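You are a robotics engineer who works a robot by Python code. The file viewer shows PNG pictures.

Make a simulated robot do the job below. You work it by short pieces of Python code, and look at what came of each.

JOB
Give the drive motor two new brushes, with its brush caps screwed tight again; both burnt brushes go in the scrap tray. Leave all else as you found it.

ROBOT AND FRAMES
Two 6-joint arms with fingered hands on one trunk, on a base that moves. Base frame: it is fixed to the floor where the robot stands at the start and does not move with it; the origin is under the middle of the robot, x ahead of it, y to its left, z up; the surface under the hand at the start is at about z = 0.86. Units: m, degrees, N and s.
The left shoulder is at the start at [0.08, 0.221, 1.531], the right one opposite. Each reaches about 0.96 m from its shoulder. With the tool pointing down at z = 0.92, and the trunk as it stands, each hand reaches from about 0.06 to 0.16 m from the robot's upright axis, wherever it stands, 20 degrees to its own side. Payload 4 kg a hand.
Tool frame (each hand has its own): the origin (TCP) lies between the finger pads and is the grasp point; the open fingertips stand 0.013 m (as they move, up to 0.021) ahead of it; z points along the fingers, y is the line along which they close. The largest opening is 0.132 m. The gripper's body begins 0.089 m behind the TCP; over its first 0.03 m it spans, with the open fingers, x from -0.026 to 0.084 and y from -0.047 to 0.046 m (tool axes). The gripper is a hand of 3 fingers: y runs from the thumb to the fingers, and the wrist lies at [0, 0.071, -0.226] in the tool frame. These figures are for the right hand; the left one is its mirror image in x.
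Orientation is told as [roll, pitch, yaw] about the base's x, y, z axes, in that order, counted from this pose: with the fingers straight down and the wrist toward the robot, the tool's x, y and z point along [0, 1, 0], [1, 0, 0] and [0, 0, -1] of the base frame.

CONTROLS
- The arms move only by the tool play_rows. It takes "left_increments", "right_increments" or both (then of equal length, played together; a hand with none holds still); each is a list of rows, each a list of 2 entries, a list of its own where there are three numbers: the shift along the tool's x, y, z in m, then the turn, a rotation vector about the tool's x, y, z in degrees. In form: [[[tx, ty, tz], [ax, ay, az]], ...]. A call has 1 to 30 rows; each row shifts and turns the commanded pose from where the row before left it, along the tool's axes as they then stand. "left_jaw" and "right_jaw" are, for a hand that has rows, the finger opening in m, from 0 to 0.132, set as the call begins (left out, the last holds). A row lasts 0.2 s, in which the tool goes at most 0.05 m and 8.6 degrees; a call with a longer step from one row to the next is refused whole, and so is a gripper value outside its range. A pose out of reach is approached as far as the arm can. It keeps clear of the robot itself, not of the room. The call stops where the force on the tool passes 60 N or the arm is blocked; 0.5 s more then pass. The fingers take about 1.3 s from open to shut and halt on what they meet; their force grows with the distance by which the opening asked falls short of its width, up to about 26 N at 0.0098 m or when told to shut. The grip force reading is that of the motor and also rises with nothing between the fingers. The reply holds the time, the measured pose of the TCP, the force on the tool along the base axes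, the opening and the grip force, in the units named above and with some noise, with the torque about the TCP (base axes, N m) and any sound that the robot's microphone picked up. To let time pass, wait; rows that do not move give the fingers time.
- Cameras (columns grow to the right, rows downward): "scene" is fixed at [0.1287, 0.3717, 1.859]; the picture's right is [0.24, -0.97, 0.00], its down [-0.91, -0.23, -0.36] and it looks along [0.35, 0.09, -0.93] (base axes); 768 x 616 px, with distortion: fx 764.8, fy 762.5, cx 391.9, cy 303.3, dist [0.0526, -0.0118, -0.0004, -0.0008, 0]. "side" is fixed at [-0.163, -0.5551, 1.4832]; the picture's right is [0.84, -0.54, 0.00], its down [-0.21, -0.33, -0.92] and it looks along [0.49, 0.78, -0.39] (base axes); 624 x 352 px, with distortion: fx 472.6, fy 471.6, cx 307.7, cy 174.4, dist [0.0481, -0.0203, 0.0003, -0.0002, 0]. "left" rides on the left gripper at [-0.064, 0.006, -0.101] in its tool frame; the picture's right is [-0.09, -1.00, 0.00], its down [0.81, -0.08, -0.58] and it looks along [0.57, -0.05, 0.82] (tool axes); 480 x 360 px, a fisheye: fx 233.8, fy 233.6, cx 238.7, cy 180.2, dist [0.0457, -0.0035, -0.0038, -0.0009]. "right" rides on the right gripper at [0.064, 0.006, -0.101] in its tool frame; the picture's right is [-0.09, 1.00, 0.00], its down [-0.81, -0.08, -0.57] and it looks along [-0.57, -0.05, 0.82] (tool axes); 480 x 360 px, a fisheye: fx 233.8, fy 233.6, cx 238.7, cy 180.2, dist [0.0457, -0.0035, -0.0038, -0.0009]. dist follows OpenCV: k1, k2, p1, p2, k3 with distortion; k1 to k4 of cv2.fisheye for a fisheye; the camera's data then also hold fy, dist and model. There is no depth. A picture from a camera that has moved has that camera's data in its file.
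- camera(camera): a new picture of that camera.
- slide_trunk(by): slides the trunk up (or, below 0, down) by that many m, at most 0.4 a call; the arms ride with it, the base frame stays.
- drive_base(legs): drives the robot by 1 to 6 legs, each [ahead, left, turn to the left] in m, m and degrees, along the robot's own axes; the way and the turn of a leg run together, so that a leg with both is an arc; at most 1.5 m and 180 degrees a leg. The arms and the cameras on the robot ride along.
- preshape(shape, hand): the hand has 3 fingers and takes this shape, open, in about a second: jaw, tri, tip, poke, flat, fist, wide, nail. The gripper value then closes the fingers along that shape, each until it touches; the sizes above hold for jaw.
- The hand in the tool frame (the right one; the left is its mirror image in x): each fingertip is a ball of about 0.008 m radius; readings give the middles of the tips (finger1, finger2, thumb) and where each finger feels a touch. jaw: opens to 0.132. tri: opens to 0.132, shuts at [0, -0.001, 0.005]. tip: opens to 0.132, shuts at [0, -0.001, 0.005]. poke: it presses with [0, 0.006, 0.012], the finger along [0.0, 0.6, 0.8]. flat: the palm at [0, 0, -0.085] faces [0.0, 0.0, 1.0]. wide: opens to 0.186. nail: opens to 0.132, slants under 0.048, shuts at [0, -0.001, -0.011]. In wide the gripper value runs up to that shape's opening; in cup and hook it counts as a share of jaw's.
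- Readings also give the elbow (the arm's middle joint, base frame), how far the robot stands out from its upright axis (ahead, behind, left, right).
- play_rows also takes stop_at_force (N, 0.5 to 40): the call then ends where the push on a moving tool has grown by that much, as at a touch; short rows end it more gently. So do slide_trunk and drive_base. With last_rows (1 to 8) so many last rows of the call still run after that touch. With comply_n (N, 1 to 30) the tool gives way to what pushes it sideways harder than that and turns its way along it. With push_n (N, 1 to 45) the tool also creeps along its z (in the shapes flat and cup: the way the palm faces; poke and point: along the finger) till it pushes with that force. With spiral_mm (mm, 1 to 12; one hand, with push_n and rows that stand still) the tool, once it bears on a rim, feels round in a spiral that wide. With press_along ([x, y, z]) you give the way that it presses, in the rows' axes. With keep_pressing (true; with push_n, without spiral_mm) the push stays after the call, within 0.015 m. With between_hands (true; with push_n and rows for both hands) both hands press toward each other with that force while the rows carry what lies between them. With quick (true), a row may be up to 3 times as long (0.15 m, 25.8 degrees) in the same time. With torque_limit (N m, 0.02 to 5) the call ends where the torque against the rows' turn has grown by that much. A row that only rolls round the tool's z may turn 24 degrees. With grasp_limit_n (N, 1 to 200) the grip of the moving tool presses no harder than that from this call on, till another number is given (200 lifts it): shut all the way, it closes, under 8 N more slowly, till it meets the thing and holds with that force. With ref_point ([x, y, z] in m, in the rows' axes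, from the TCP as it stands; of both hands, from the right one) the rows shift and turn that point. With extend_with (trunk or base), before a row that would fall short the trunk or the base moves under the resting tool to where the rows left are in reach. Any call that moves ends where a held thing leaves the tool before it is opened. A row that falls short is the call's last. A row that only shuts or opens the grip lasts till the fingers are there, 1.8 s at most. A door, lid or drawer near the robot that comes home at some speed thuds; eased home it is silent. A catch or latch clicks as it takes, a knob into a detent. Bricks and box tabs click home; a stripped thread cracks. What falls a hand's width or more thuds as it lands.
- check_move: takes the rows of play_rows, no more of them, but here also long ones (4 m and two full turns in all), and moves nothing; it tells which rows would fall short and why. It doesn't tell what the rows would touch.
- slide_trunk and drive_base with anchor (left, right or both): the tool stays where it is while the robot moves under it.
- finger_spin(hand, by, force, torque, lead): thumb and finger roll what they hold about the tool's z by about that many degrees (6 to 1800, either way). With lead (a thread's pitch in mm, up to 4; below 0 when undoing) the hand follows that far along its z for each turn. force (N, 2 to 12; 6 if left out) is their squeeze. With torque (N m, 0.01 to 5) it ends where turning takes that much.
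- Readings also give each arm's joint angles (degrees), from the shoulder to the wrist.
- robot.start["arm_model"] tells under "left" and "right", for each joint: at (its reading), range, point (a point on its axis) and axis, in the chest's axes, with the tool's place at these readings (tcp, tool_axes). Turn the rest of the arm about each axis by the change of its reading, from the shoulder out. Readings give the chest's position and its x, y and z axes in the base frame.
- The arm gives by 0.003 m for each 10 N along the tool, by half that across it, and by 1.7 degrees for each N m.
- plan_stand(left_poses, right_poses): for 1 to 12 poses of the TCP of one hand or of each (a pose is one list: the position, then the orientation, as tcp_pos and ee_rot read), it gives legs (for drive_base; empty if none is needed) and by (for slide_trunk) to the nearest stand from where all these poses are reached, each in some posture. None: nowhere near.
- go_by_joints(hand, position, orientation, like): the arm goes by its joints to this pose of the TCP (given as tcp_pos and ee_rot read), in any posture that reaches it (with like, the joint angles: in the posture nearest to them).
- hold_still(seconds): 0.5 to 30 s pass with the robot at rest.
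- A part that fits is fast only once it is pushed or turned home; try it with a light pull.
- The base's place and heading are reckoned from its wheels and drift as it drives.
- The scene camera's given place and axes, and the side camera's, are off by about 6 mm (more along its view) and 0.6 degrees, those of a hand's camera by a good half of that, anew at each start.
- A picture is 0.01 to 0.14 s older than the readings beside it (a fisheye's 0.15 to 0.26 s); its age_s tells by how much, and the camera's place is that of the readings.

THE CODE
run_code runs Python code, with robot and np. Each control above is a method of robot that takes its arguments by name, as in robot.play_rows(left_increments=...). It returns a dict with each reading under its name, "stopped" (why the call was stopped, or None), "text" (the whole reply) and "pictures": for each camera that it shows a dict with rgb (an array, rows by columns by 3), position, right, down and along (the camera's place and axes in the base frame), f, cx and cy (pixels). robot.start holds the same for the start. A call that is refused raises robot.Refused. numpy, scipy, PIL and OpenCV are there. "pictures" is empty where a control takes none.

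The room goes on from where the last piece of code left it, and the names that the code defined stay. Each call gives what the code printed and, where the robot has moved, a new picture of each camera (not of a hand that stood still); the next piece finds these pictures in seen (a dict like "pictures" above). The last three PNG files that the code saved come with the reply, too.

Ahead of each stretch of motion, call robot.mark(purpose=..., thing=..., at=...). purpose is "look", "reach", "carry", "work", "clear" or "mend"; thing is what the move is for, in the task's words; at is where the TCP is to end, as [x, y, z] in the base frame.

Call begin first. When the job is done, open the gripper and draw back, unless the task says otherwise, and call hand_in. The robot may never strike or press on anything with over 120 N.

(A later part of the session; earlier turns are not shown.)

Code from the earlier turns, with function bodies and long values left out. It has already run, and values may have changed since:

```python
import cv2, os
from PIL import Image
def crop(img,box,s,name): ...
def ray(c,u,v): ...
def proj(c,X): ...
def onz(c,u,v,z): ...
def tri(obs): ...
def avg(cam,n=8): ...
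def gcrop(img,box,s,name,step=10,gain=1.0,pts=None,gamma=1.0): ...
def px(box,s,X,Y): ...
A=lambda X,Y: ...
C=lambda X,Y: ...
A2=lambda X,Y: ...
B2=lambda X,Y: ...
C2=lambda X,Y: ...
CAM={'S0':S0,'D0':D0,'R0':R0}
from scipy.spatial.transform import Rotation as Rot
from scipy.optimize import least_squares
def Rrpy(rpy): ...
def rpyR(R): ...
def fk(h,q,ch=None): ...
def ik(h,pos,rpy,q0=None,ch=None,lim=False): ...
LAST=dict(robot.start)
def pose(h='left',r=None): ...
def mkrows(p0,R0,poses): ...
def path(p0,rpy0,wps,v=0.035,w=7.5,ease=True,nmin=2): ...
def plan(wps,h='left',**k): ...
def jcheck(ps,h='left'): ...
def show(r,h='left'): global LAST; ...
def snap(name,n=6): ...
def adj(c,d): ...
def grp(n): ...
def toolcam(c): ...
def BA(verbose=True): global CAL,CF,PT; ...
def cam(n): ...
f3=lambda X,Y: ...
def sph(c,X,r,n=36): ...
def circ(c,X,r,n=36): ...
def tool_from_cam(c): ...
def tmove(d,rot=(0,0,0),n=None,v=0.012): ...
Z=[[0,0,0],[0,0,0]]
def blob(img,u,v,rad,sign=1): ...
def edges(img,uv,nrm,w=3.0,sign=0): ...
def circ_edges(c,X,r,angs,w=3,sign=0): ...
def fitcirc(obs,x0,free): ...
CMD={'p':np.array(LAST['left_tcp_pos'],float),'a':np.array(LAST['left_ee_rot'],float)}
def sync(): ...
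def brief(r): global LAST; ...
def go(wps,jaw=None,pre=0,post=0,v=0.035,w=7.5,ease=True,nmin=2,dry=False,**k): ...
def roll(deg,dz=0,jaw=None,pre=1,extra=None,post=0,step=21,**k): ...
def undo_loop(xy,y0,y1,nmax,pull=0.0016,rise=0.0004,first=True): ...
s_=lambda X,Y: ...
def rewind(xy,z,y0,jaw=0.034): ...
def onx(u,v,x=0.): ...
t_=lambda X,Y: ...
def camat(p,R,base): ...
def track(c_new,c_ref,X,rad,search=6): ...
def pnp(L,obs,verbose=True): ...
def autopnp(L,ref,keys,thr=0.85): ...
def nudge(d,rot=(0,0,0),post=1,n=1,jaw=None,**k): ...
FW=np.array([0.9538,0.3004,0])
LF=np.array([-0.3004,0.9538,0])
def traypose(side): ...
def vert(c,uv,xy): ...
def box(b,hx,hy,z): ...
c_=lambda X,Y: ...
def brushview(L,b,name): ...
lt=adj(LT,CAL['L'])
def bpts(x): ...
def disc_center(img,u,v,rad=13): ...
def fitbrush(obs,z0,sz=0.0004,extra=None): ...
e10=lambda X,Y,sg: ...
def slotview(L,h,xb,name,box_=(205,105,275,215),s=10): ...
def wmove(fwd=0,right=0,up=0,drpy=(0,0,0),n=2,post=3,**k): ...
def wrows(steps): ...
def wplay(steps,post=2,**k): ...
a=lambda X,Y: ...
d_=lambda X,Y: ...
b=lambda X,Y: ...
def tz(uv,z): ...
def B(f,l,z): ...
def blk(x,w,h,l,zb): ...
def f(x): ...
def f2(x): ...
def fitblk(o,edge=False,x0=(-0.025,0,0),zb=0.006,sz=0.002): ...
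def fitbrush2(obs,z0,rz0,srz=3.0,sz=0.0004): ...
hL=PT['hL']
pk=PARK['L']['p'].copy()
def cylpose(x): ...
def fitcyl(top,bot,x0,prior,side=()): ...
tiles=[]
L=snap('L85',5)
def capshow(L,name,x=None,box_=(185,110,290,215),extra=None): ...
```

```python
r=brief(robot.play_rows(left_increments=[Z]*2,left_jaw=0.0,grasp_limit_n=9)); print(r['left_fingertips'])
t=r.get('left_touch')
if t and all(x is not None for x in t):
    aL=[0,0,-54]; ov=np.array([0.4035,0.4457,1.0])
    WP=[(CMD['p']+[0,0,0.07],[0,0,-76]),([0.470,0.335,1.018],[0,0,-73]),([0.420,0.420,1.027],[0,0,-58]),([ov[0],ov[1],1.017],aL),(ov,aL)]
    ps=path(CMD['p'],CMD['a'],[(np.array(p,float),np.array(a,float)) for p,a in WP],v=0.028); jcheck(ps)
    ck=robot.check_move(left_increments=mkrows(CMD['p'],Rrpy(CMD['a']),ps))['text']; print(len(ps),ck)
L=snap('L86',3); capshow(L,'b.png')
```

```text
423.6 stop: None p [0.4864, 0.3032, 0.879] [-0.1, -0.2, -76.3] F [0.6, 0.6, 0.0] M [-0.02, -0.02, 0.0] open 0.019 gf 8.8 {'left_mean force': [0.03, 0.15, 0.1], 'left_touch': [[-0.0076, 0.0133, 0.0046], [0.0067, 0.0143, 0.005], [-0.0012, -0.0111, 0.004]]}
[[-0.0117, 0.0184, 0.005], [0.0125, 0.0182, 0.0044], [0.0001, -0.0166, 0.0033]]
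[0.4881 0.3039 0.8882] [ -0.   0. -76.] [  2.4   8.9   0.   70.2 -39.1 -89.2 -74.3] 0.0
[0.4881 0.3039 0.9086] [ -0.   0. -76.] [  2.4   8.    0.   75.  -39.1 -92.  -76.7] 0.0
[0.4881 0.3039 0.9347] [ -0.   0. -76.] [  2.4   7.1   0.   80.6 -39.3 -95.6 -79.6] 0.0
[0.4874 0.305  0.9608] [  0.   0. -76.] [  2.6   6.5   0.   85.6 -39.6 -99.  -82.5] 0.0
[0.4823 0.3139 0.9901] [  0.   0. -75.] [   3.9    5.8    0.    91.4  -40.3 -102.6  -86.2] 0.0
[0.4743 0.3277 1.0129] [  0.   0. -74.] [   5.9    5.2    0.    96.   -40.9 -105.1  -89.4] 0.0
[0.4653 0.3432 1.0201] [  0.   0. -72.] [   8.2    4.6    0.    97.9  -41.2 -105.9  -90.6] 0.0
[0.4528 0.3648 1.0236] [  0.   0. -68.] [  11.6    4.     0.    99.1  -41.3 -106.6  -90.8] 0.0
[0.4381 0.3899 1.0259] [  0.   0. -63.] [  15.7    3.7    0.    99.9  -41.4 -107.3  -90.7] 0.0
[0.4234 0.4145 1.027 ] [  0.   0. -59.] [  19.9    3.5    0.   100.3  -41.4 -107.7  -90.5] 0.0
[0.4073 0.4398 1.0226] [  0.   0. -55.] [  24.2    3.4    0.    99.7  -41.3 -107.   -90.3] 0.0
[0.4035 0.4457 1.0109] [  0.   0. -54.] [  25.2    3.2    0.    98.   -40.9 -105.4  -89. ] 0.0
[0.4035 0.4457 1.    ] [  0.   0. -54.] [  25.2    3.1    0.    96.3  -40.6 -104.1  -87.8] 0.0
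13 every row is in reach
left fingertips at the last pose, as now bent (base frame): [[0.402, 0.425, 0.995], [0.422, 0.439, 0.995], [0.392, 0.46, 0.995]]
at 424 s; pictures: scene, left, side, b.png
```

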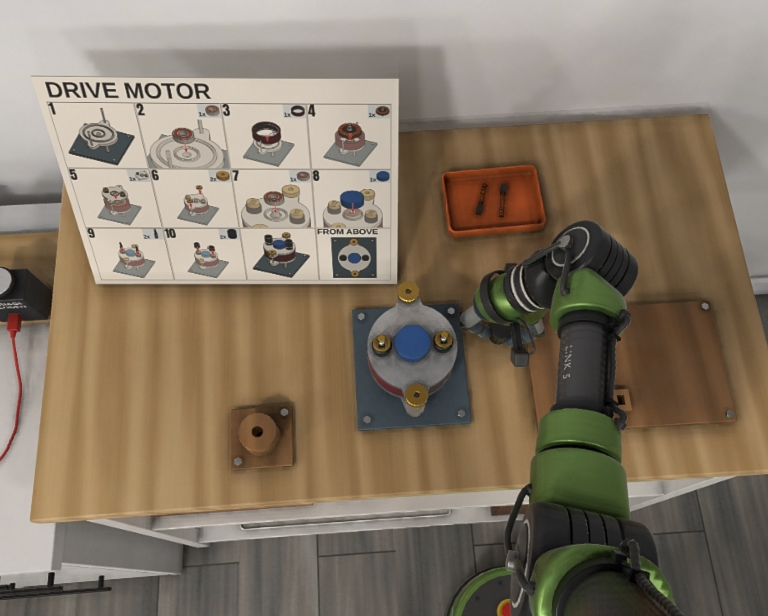

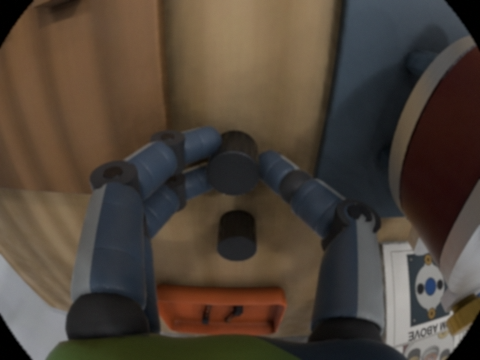

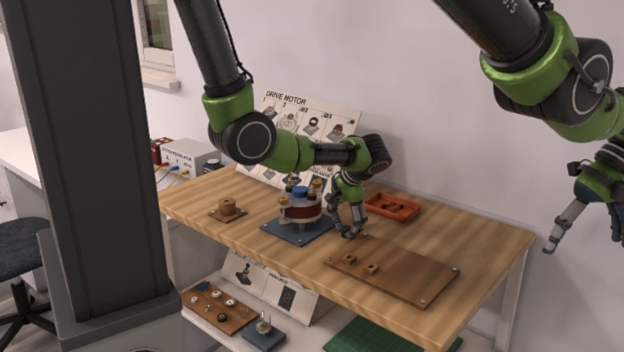

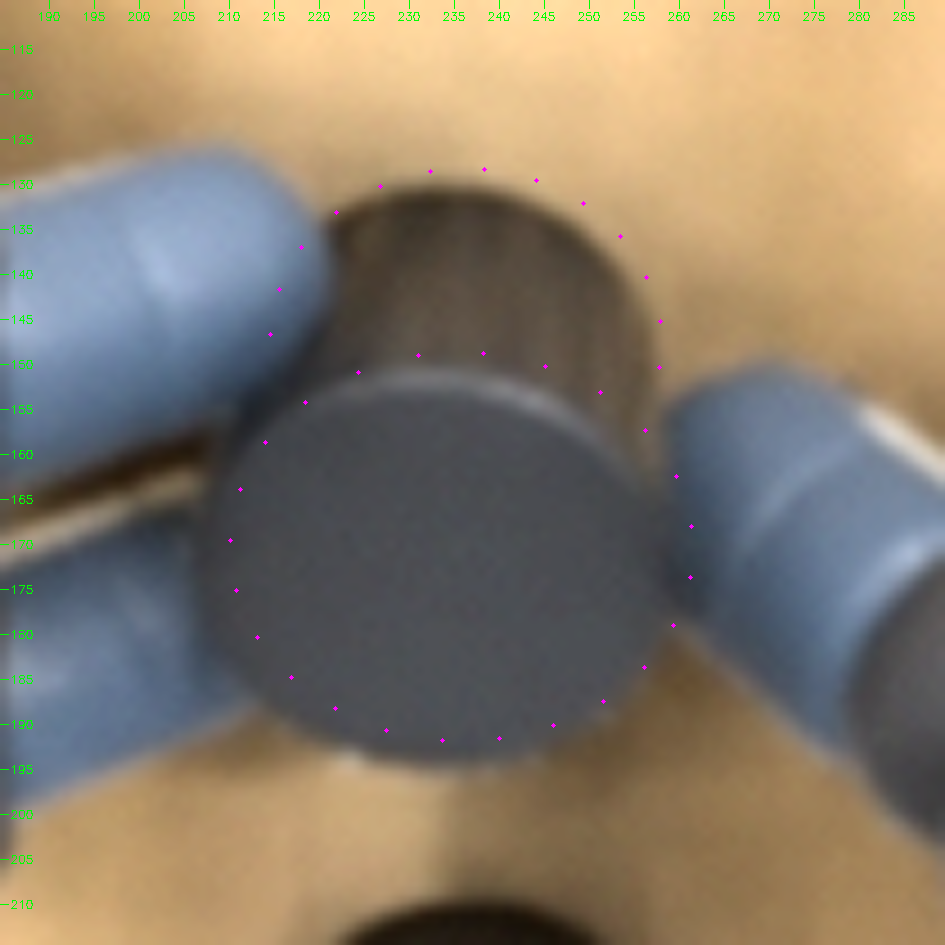

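```python
ov=np.array([0.4035,0.4457,1.0])-Rrpy(aL)@np.array([0,0.001,0])
WP=[(CMD['p']+[0,0,0.07],[0,0,-76]),([0.470,0.335,1.018],[0,0,-73]),([0.418,0.424,1.028],[0,0,-58]),([ov[0],ov[1],1.019],aL),(ov,aL)]
robot.mark(purpose='carry',thing='brush cap',at=[float(ov[0]),float(ov[1]),0.991])
r=go(WP,v=0.028,post=4)
L=snap('L87',6)
p,R=autopnp(L,'L6',['nutN','mNR','mNL','sB','sH','bFL'],thr=0.7); c=L['cam']
capshow(L,'b.png',extra=circ(c,hL,0.011,36)); gcrop(L['rgb'],(195,110,280,205),11,'a.png',gain=3.0,step=5)
print('neck top in tool',R.T@(hL-p))
```

```text
427.1 stop: None p [0.4, 0.4485, 0.9982] [-0.1, -0.6, -54.5] F [-0.6, 0.1, 0.8] M [0.01, -0.01, -0.03] open 0.019 gf 8.6 {'left_mean force': [0.13, 0.15, -0.11], 'left_touch': [[-0.0086, 0.0128, 0.0048], [0.0074, 0.0141, 0.0056], [-0.0013, -0.0112, 0.0035]]}
pnp [0.4005 0.4476 0.9983] [ -0.01  -0.46 -54.59] read [0.4    0.4485 0.9982] res {'nutN': [-0.2, -0.1], 'mNR': [0.4, -0.0], 'mNL': [0.1, -0.0], 'sB': [-0.2, 0.0], 'sH': [0.0, 0.1], 'bFL': [-0.1, 0.1]}
neck top in tool [0.0009 0.003  0.0257]
at 427 s; pictures: scene, left, side, b.png, a.png
```

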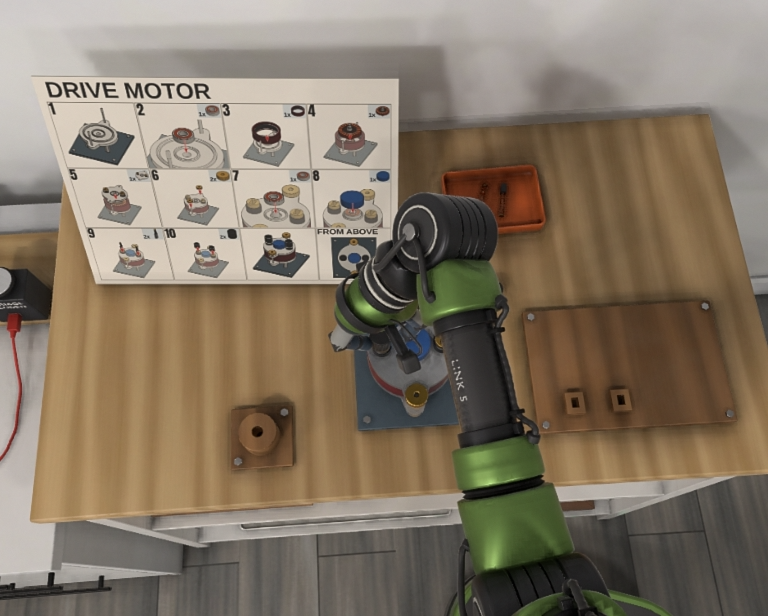

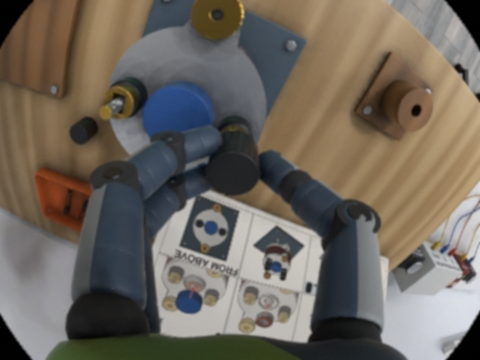

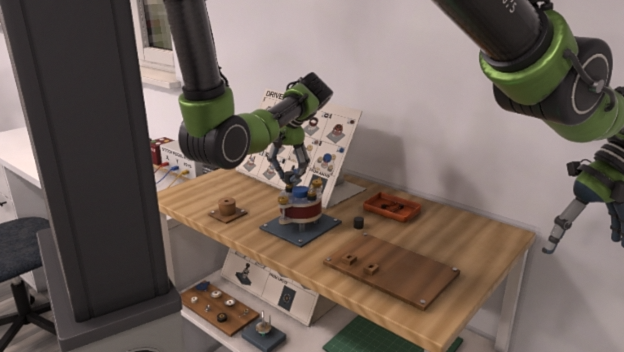

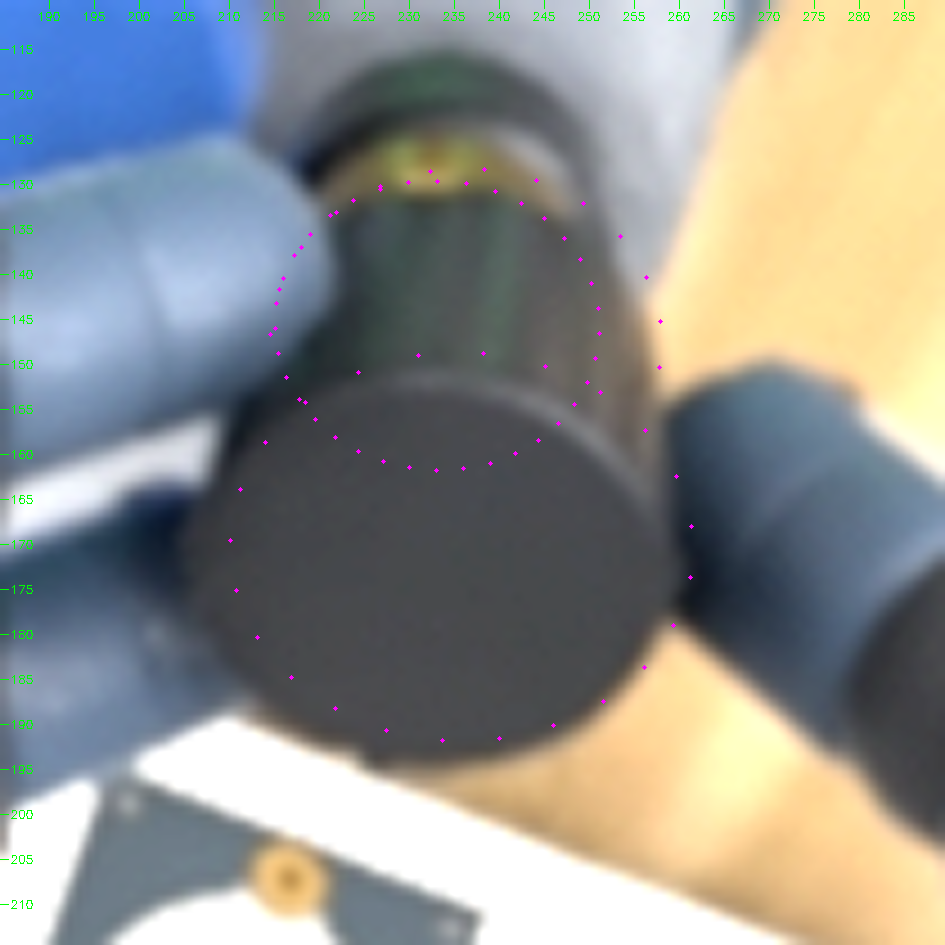

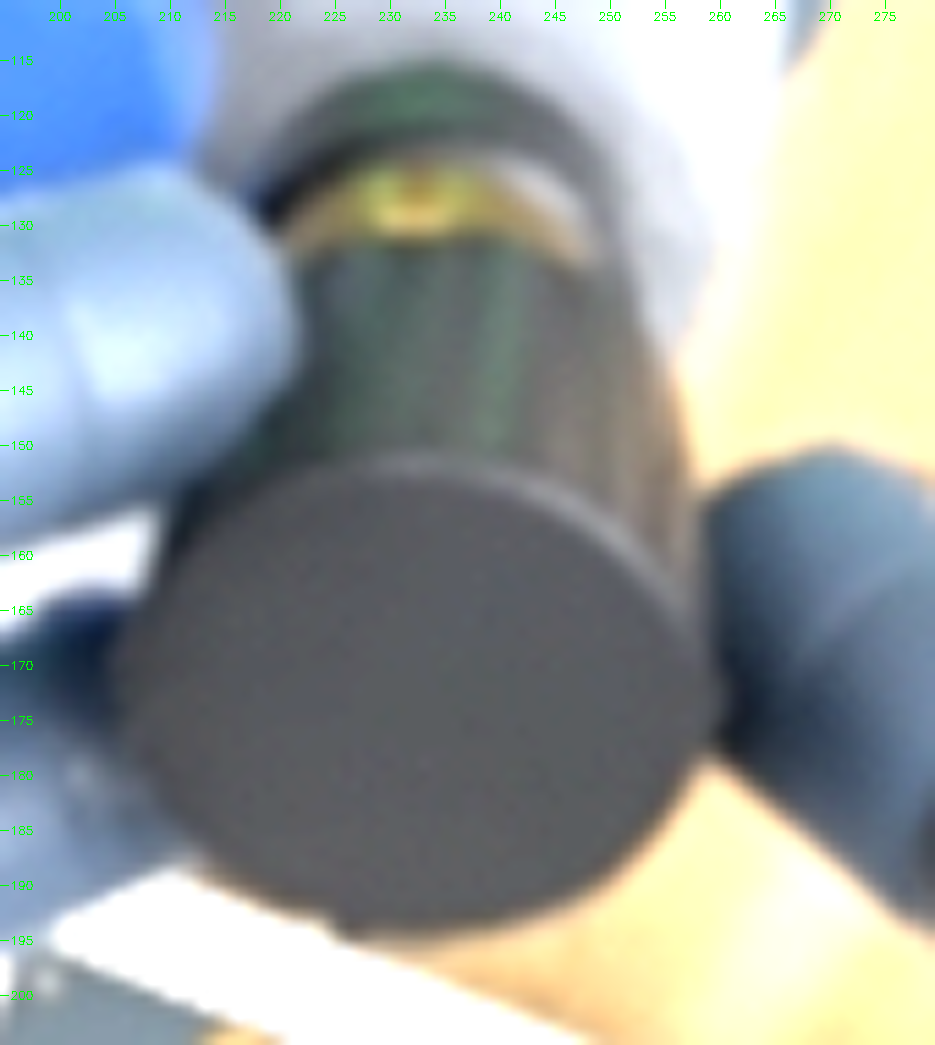

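```python
pr=lambda x:[(x[5]-0.0131)/0.00012,(x[6]-0.0258)/0.0004,x[3]/3,x[4]/2]
xc=fitcyl([(205,171),(232,195.2),(260.2,173),(232,150.7),(213,189),(252,188.5),(214,156.5),(250,157.2)],[(233,131),(242,131.7),(248,134.2),(224,132.3)],[0.0,0.002,-0.005,0,0,0.013,0.0255],pr,side=[(257.5,153),(208.5,158)])
c_,Rc,r_,h_=cylpose(xc); foot=c_+Rc[:,2]*h_; print('cap foot in tool',foot,'neck',R.T@(hL-p),'axis in world',R@Rc[:,2])
capshow(L,'b.png',x=xc)
```

```text
top [-0.02  2.76 -6.88] tilt [1.63 1.06] r,h [13.14 25.44] sd [0.61 0.13 0.93 0.65 0.57 0.12 0.38] res [ 1.1 -1.8  2.4 -0.2  1.  -0.9 -0.4 -0.6 -1.8 -0.3  0.7  0.1  0.6  0.8  0.4 -0.9  0.5  0.5]
cap foot in tool [0.0005 0.002  0.0185] neck [0.0009 0.003  0.0257] axis in world [ 0.0032  0.0273 -0.9996]
at 427 s; pictures: b.png
```

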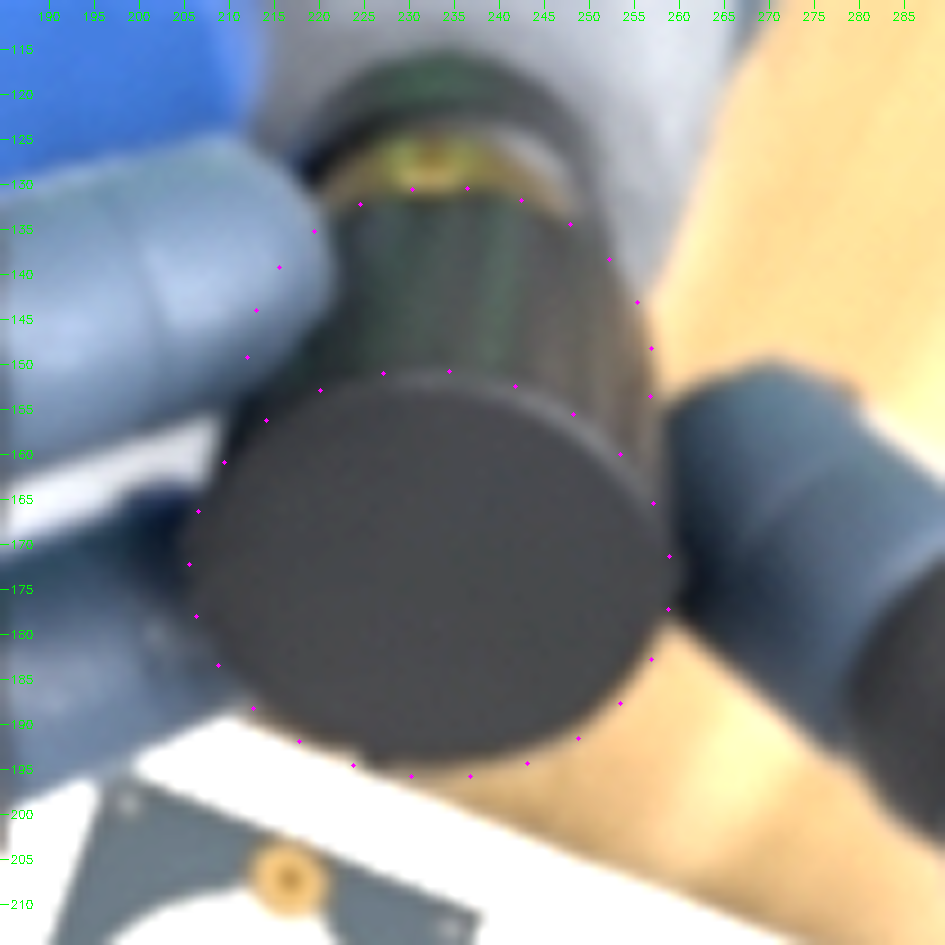

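```python
pd=hL-Rrpy(aL)@np.array([0.0003,0.0021,0]); print(pd,CMD['p'],p)
dxy=(pd-CMD['p'])*[1,1,0]+0.3*(CMD['p']-p)*[1,1,0]
r=wplay([(dxy@FW*1e3,-dxy@LF*1e3,-2.5),(0,0,-2.5)],post=4)
L=snap('L88',6)
p,R=autopnp(L,'L6',['nutN','mNR','mNL','sB','sH','bFL'],thr=0.7); c=L['cam']
print('neck top in tool',R.T@(hL-p)); capshow(L,'b.png',x=xc)
```

```text
[0.4015 0.447  0.9726] [0.4029 0.4465 1.    ] [0.4005 0.4476 0.9983]
428.4 stop: None p [0.3989, 0.4481, 0.994] [-0.1, -0.6, -54.5] F [-0.7, 0.3, 0.0] M [-0.02, -0.03, -0.01] open 0.019 gf 9.0 {'left_mean force': [0.23, -0.09, -0.21], 'left_touch': [[-0.0072, 0.0133, 0.0053], [0.0065, 0.0147, 0.0049], [-0.0012, -0.0112, 0.0045]]}
pnp [0.4003 0.4467 0.9937] [  0.    -0.45 -54.6 ] read [0.3989 0.4481 0.994 ] res {'nutN': [-0.2, -0.1], 'mNR': [0.3, 0.1], 'mNL': [0.2, -0.1], 'sB': [-0.2, 0.1], 'sH': [0.0, 0.0], 'bFL': [-0.1, -0.0]}
neck top in tool [0.0015 0.0024 0.0211]
at 428 s; pictures: scene, left, side, b.png
```

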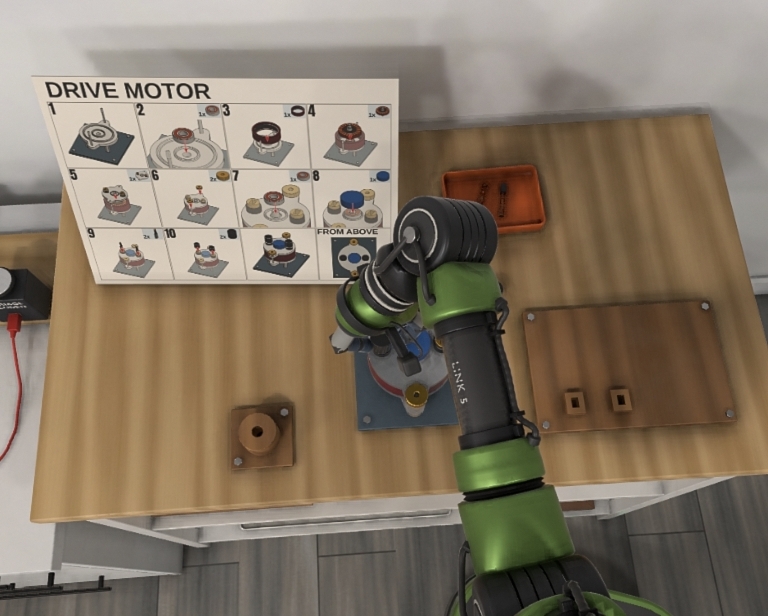

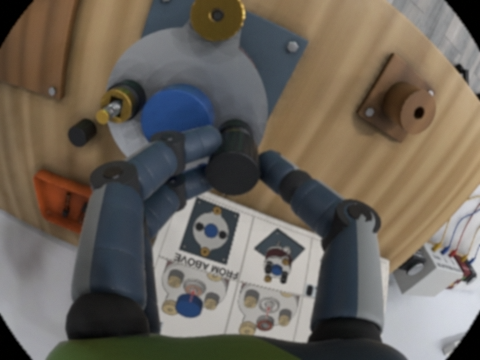

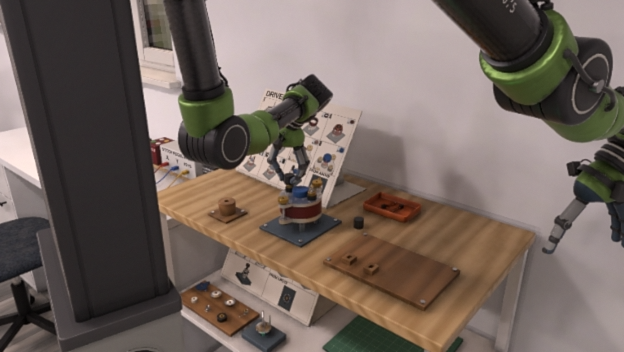

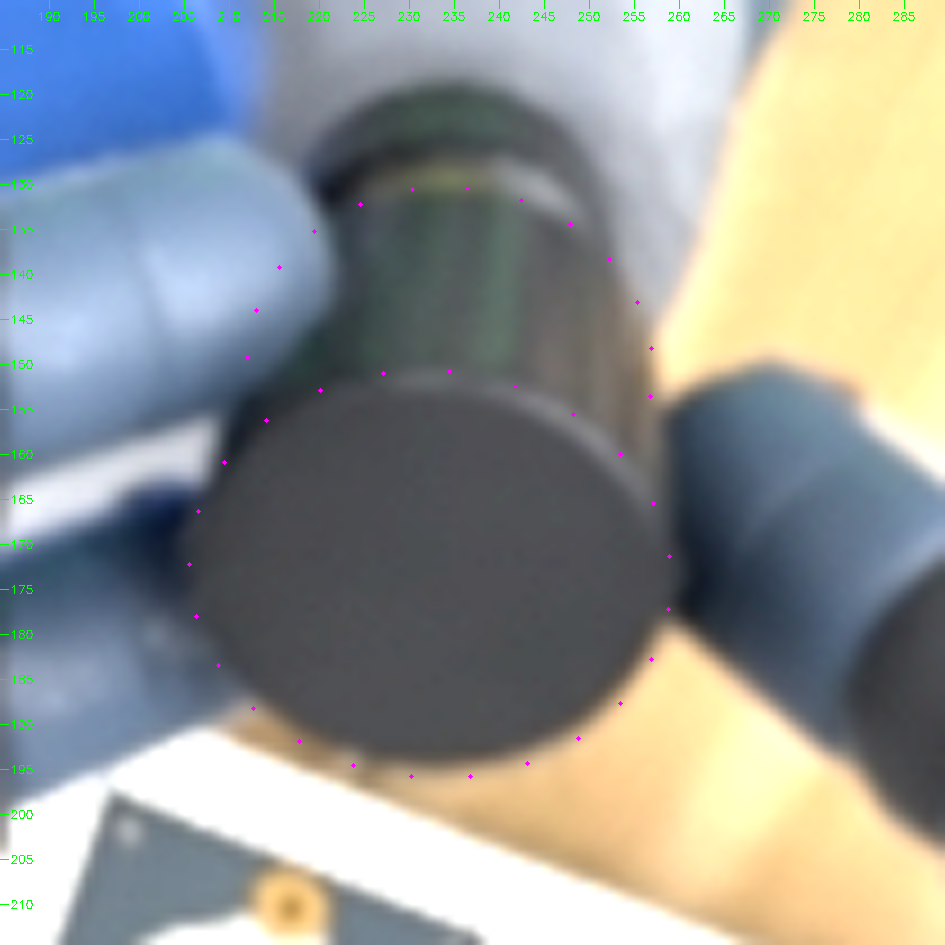

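```python
robot.mark(purpose='work',thing='brush cap',at=[0.4025,0.4465,0.987])
rows=[[[0.0009,0.0003,0.0008],[0,0,0]]]+[[[0,0,0.0015],[0,0,0]]]*4+[Z]
r=brief(robot.play_rows(left_increments=rows,stop_at_force=3))
if r['stopped']: sync()
else: CMD['p']=CMD['p']+Rrpy(CMD['a'])@np.array([0.0009,0.0003,0.0068])
L=snap('L89',6)
p,R=autopnp(L,'L6',['nutN','mNR','mNL','sB','sH','bFL'],thr=0.7); c=L['cam']
print('neck top in tool',R.T@(hL-p),CMD); capshow(L,'b.png',x=xc)
```

```text
430.1 stop: stopped in row 6 (left hand): the force on the tool changed by as much as was asked; the commanded pose now lies on the row's line, as far along as the tool got p [0.4005, 0.4476, 0.9899] [-0.1, -0.6, -54.5] F [-0.4, -0.7, 0.7] M [-0.03, 0.0, 0.03] open 0.0194 gf 9.1 {'left_touch': [[-0.0097, 0.0132, 0.005], [0.0074, 0.0141, 0.0051], [-0.0008, -0.0111, 0.004]], 'stopped in row 6 (left hand)': "the force on the tool changed by as much as was asked; the commanded pose now lies on the row's line, as far along as the tool got"}
pnp [0.4008 0.4466 0.9899] [ -0.03  -0.49 -54.61] read [0.4005 0.4476 0.9899] res {'nutN': [-0.1, -0.1], 'mNL': [0.3, -0.1], 'sB': [-0.3, 0.2], 'sH': [0.0, 0.0], 'bFL': [0.1, 0.0]}
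neck top in tool [0.0011 0.002  0.0173] {'p': array([0.4005, 0.4476, 0.9899]), 'a': array([ -0.1,  -0.6, -54.5])}
at 430 s; pictures: scene, left, side, b.png
```

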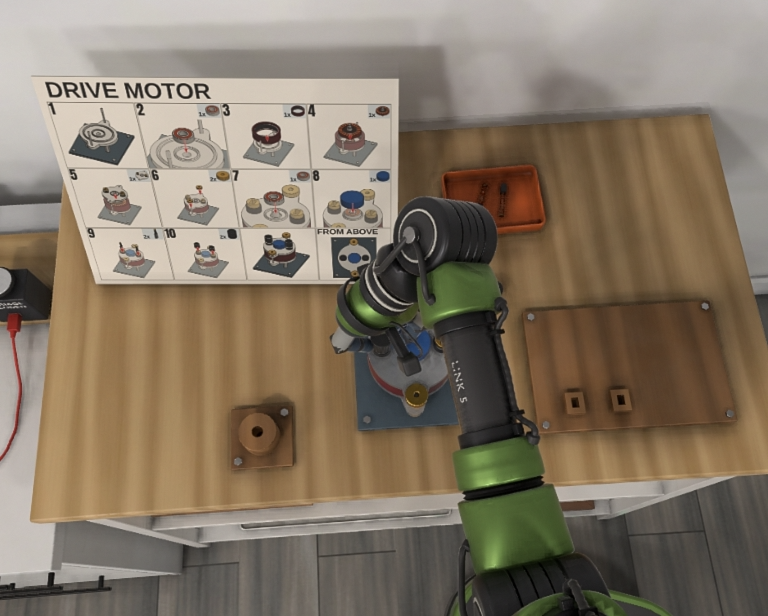

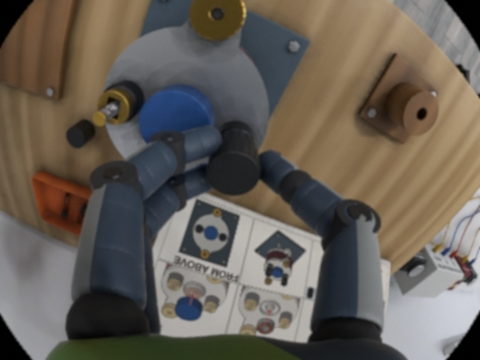

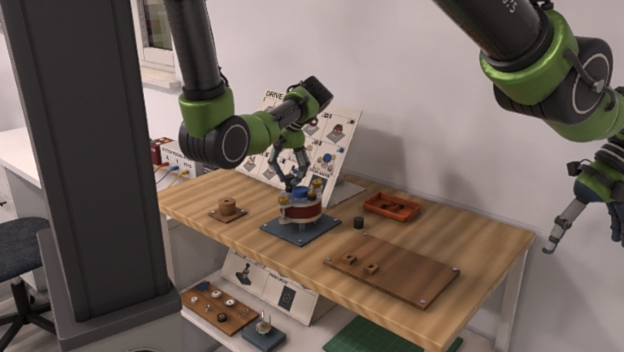

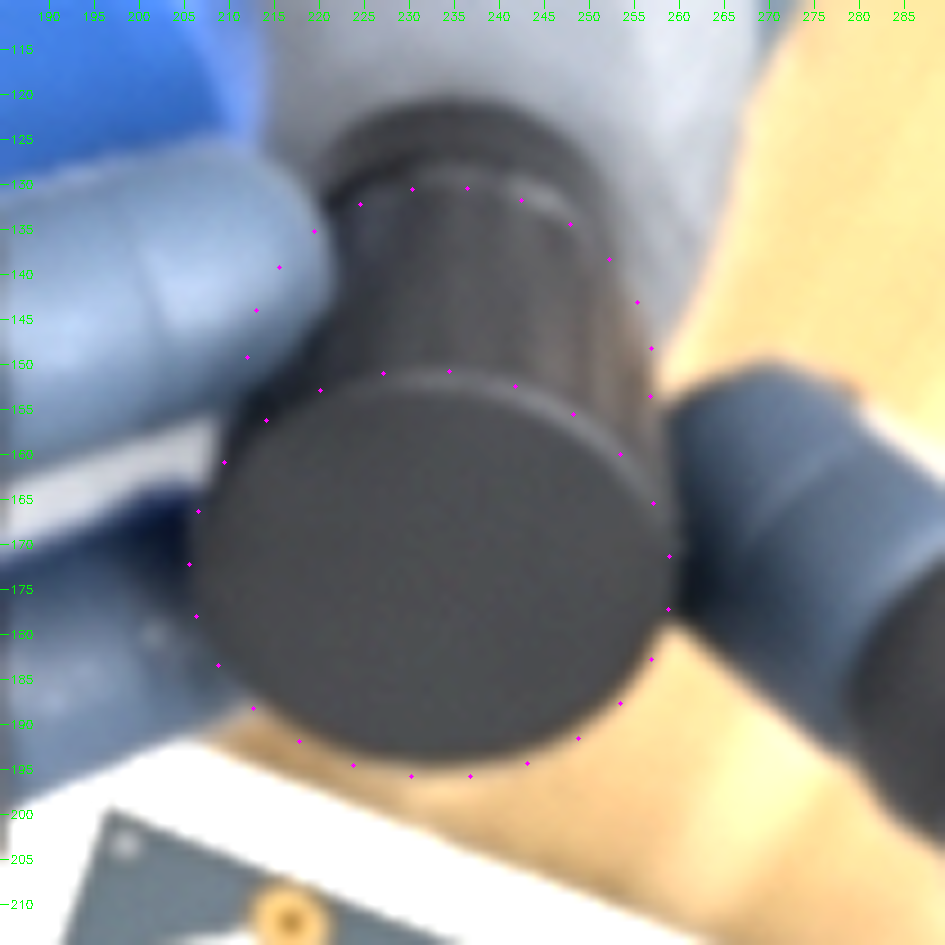

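```python
def capz(name,ref='L6',keys=('nutN','mNR','mNL','sB','sH','bFL'),n=4):
    L=snap(name,n); p,R=autopnp(L,ref,list(keys),thr=0.7); return L,p,R
def capfit_auto(L,xg,hworld):
    """top face outline against the background/fingers is not reliable, so only draw"""
    pass
r=brief(robot.play_rows(left_increments=[Z]+[[[0,0,0],[0,0,19]]]*4,push_n=3,ref_point=[0.0005,0.002,0],torque_limit=0.2)); sync()
print(r['left_joint angles'],r["left joints allow a turn about the tool's z of"])
L=snap('L90',4); capshow(L,'b.png',x=xc)
D=avg('side',6); gcrop(D['rgb'],(270,160,330,210),12,'a.png',gain=1.8,step=5)
```

```text
431.7 stop: None p [0.4032, 0.4478, 0.9894] [0.6, -0.3, -130.4] F [-1.3, -1.4, 1.7] M [-0.01, 0.01, 0.01] open 0.0184 gf 8.9 {'left_touch': [[-0.0093, 0.0131, 0.0042], [0.0068, 0.0126, 0.0046], [-0.002, -0.011, 0.0041]]}
[32.6, -8.6, 0.0, 107.1, -11.8, -60.3, -160.6] [0.0, -90.0]
at 432 s; pictures: scene, left, side, b.png, a.png
```

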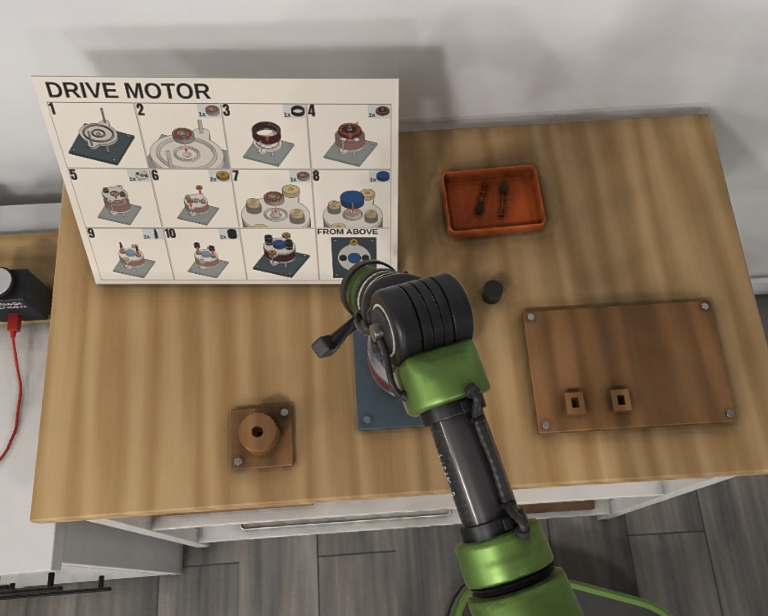

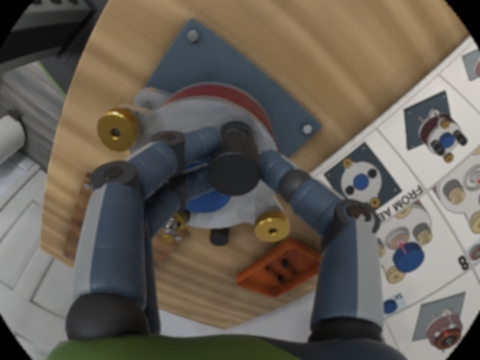

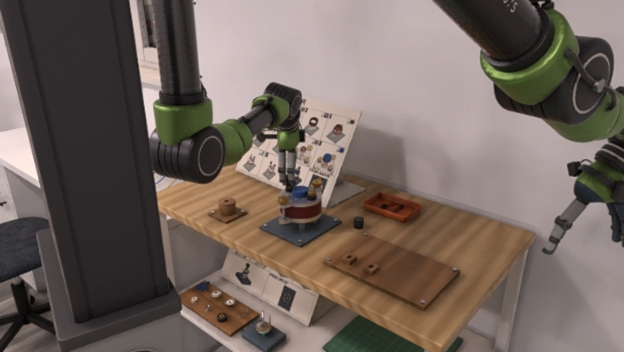

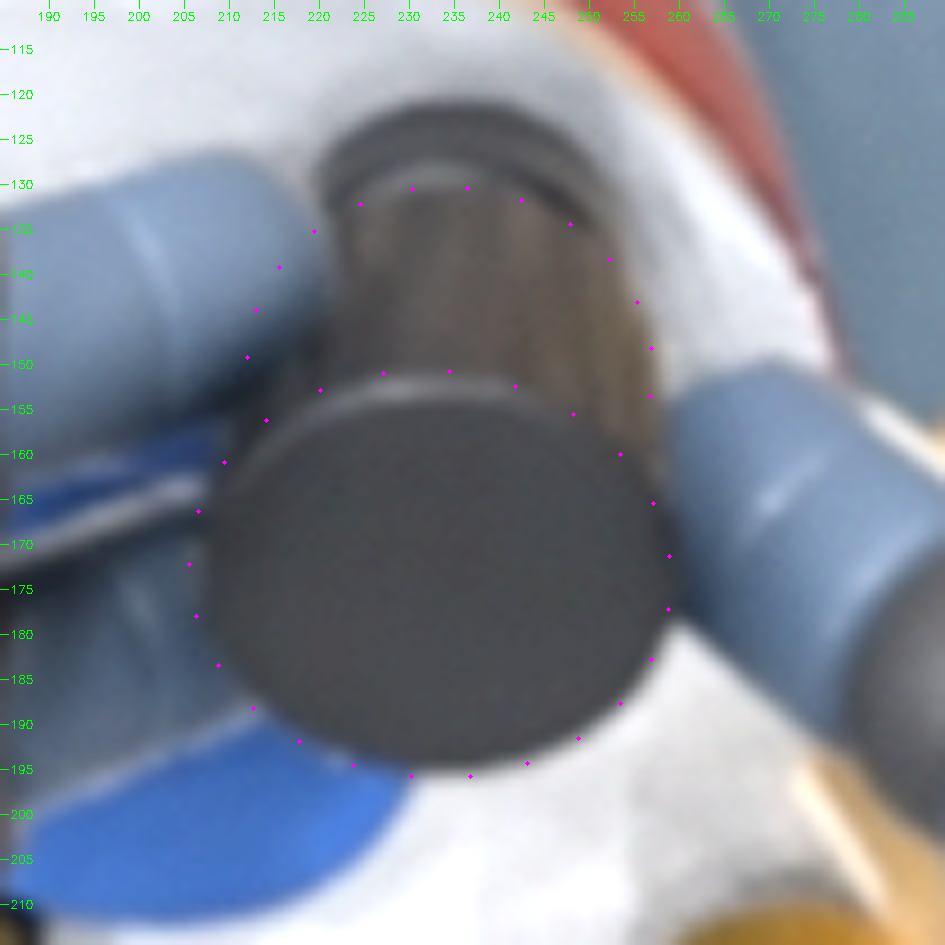

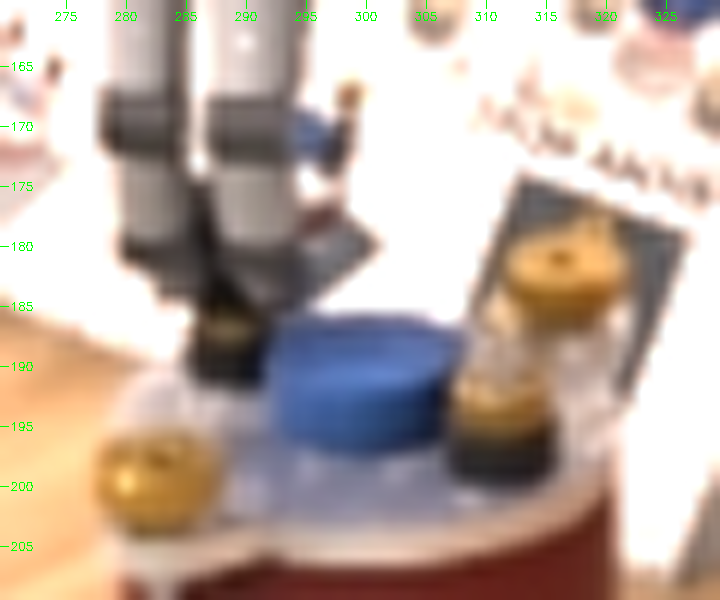

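```python
def captop(L,h,zs=np.arange(0.984,1.001,0.00025)):
    """height of the cap's top from the far edge of its outline, given the axis"""
    c=L['cam']; g=cv2.GaussianBlur(L['rgb'].astype(np.float32).mean(2),(0,0),0.6); best=[]
    R=L['R']; t=np.radians(np.linspace(-50,50,21)); dirs=np.outer(np.cos(t),R[:,0])+np.outer(np.sin(t),R[:,1]); dirs[:,2]=0
    from scipy.ndimage import map_coordinates as mc
    for z in zs:
        a=proj(c,np.r_[h[:2],z]+0.0126*dirs); b=proj(c,np.r_[h[:2],z]+0.0134*dirs)
        best.append(np.mean(mc(g,[b[:,1],b[:,0]],order=1)-mc(g,[a[:,1],a[:,0]],order=1)))
    return round(float(zs[int(np.argmax(best))]),5)
KL=['nutN','mNR','mNL','sB','sH','bFL']
for k in ['L6','L7','L9','L10','L87','L88','L89']:
    Lk=CAM[k]; 
    if 'cam' not in Lk: autopnp(Lk,'L6',KL,thr=0.7)
    print(k,captop(Lk,hL,zs=np.arange(0.984,1.008,0.00025)),Lk['p'])
AXL=np.array([0.4035,0.4460])
r=rewind(AXL,0.9900,-54)
L=snap('L91',3); p,R=autopnp(L,'L6',KL,thr=0.7); print('top',captop(L,hL),'axis in tool',R.T@(np.r_[hL[:2],p[2]]-p))
capshow(L,'b.png',x=xc)
```

```text
pnp [0.4018 0.4466 0.9866] [ -0.09  -0.15 -65.4 ] read [0.4021 0.4474 0.9863] res {'nutN': [-0.0, -0.0], 'mNR': [0.0, 0.0], 'mNL': [0.0, 0.0], 'sB': [0.0, 0.0], 'sH': [0.0, 0.0], 'bFL': [0.0, -0.0]}
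L6 0.993 [0.4018 0.4466 0.9866]
pnp [0.4024 0.4455 0.9881] [ -0.75  -0.6  -65.97] read [0.4024 0.4461 0.988 ] res {'nutN': [0.0, -0.1], 'mNR': [-0.2, 0.1], 'mNL': [0.1, -0.2], 'sB': [-0.2, 0.2], 'sH': [0.1, 0.1], 'bFL': [0.2, 0.0]}
L7 0.99425 [0.4024 0.4455 0.9881]
pnp [0.4034 0.4451 0.9901] [  0.14   0.16 -50.71] read [0.4033 0.4458 0.9895] res {'nutN': [-0.0, -0.0], 'mNL': [0.1, -0.1], 'sB': [-0.2, 0.2], 'sH': [0.0, 0.0], 'bFL': [0.0, -0.0]}
L9 0.996 [0.4034 0.4451 0.9901]
pnp [0.4049 0.4439 0.9919] [  0.15  -0.07 -52.12] read [0.4049 0.4452 0.992 ] res {'nutN': [-0.0, -0.0], 'mNL': [0.1, -0.1], 'sB': [-0.3, 0.3], 'sH': [0.1, -0.1], 'bFL': [0.1, -0.0]}
L10 1.0055 [0.4049 0.4439 0.9919]
L87 1.00475 [0.4005 0.4476 0.9983]
L88 1.0025 [0.4003 0.4467 0.9937]
L89 0.995 [0.4008 0.4466 0.9899]
434.3 stop: None p [0.4037, 0.4475, 0.9895] [0.3, 0.2, -54.0] F [0.3, -0.4, 0.8] M [-0.04, -0.03, 0.0] open 0.0338 gf 0.1 {}
pnp [0.4047 0.4465 0.9892] [  0.56   0.2  -55.87] read [0.4037 0.4475 0.9895] res {'nutN': [0.0, -0.2], 'mNL': [-0.0, 0.0], 'sB': [-0.3, 0.3], 'sH': [0.0, 0.1], 'bFL': [0.1, 0.1]}
top 0.99475 axis in tool [-0.0019 -0.0001 -0.    ]
at 434 s; pictures: scene, left, side, b.png
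```

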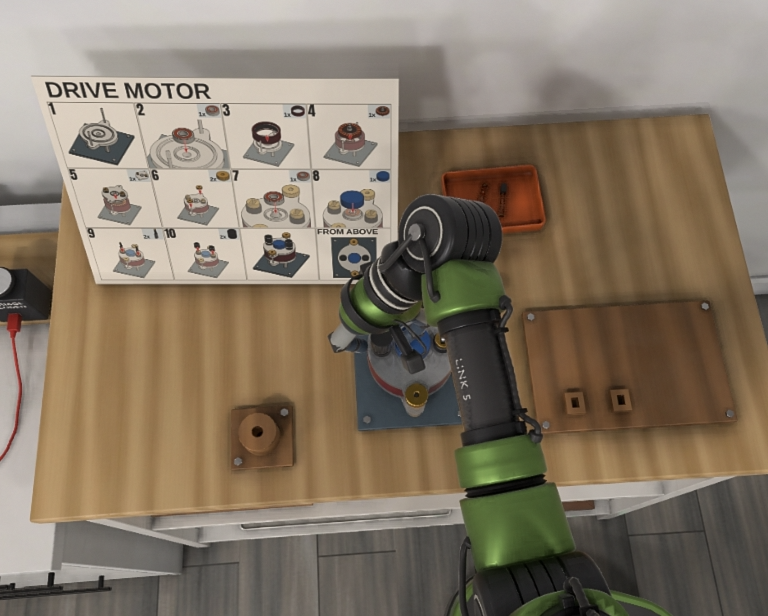

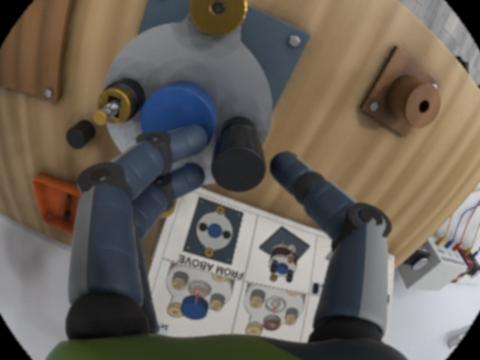

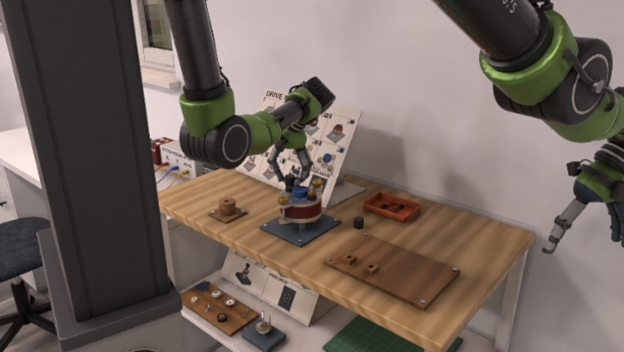

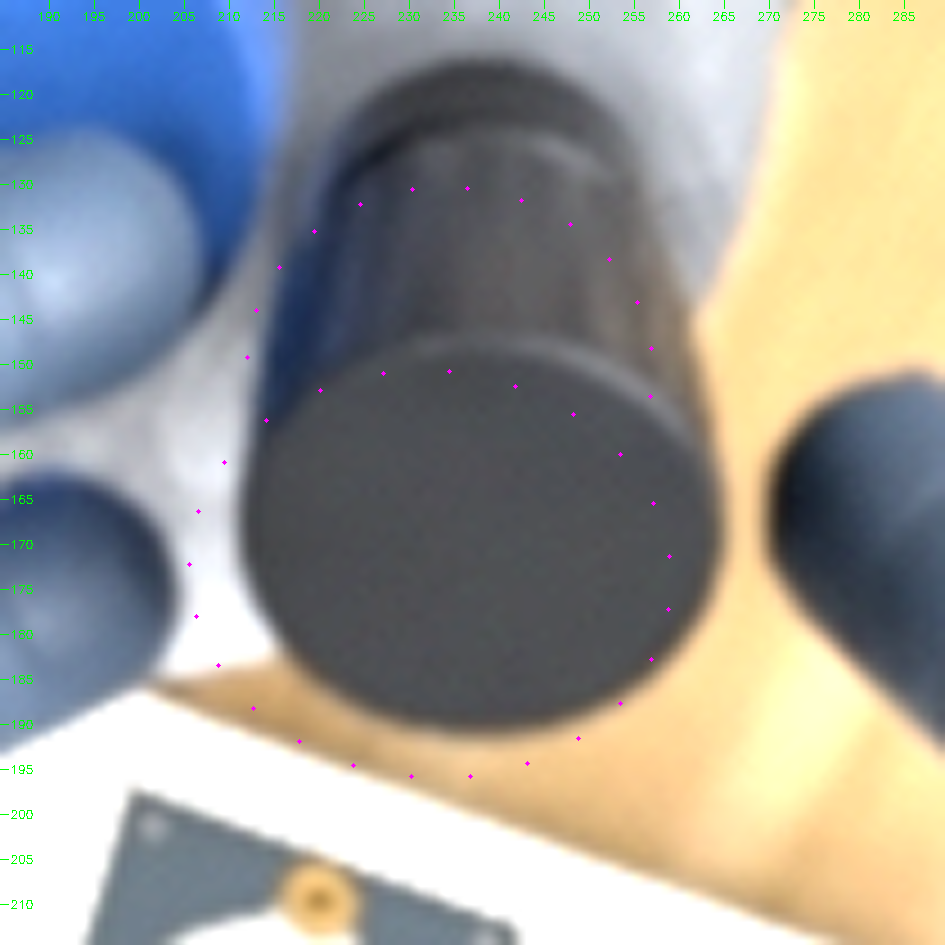

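```python
AXL=np.array([0.4029,0.4457]); TOT=76; HIST=[]
def stroke(deg,tl,grip=10,push=None,dz=0.0003,step=20):
    k=dict(torque_limit=tl,grasp_limit_n=grip)
    y0=LAST['left_ee_rot'][2]
    if push: k['push_n']=push; dz=0
    r=roll(deg,dz=dz,jaw=0.0,pre=1,step=step,**k)
    if push: sync()
    return r,y0-r['left_ee_rot'][2]
z=0.9897
for i in range(3):
    r,dg=stroke(77,0.14,push=2 if i==0 else None); TOT+=dg; print('total',TOT)
    if r['stopped']: break
    z-=0.0003
    rewind(AXL,z,-54)
    L=snap('L92',2); p,R=autopnp(L,'L6',KL,thr=0.7); print('top',captop(L,hL),'axis in tool',R.T@(np.r_[hL[:2],p[2]]-p))
capshow(L,'b.png',x=xc)
```

```text
437.3 stop: None p [0.4053, 0.4441, 0.9886] [-0.2, -0.1, -130.9] F [3.2, -5.5, 2.1] M [0.0, 0.01, 0.06] open 0.0179 gf 9.8 {'left_touch': [[-0.0089, 0.0128, 0.0051], [0.007, 0.0095, 0.0053], [-0.0001, -0.012, 0.0038]]}
total 152.9
441.0 stop: None p [0.4021, 0.4475, 0.9879] [0.1, -0.1, -54.1] F [-1.1, 0.4, 0.7] M [0.01, 0.02, -0.01] open 0.0346 gf 0.1 {}
pnp [0.4017 0.4478 0.9886] [  0.18   0.1  -54.22] read [0.4021 0.4475 0.9879] res {'nutN': [-0.1, -0.1], 'mNL': [0.2, -0.1], 'sB': [-0.3, 0.2], 'sH': [0.1, 0.1], 'bFL': [0.1, 0.1]}
top 0.99425 axis in tool [-0.0003  0.0026 -0.    ]
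443.4 stop: None p [0.4033, 0.4468, 0.9877] [0.2, 0.3, -131.1] F [2.8, -3.0, 0.0] M [-0.07, 0.02, 0.04] open 0.0192 gf 10.1 {'left_touch': [[-0.0085, 0.0121, 0.0053], [0.0072, 0.0127, 0.0054], [-0.0005, -0.0115, 0.0029]]}
total 229.9
446.4 stop: None p [0.4022, 0.4487, 0.9875] [0.3, -0.1, -54.2] F [0.5, -0.7, 0.0] M [0.02, 0.0, 0.0] open 0.0339 gf 0.1 {}
pnp [0.402  0.447  0.9878] [  0.48  -0.1  -57.65] read [0.4022 0.4487 0.9875] res {'nutN': [-0.0, -0.2], 'mNR': [0.2, 0.1], 'mNL': [0.0, -0.1], 'sB': [-0.2, 0.2], 'sH': [-0.0, 0.1], 'bFL': [-0.1, 0.0]}
top 0.9985 axis in tool [0.0001 0.0018 0.    ]
448.9 stop: None p [0.4046, 0.4461, 0.9889] [0.0, 0.3, -131.2] F [2.6, -6.0, -0.2] M [-0.04, 0.0, 0.01] open 0.0194 gf 10.5 {'left_touch': [[-0.0093, 0.0128, 0.0052], [0.0067, 0.012, 0.005], [-0.0003, -0.0111, 0.0034]]}
total 306.9
451.9 stop: None p [0.4028, 0.4489, 0.9868] [0.5, 0.1, -53.8] F [0.1, 0.3, -0.3] M [0.01, 0.03, 0.0] open 0.0338 gf 0.0 {}
pnp [0.4026 0.4474 0.9875] [  0.58   0.13 -55.84] read [0.4028 0.4489 0.9868] res {'nutN': [-0.0, -0.1], 'mNL': [0.2, -0.2], 'sB': [-0.4, 0.2], 'sH': [-0.0, 0.2], 'bFL': [0.1, 0.1]}
top 0.9995 axis in tool [-0.0007  0.0018 -0.    ]
at 452 s; pictures: scene, side, b.png
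```

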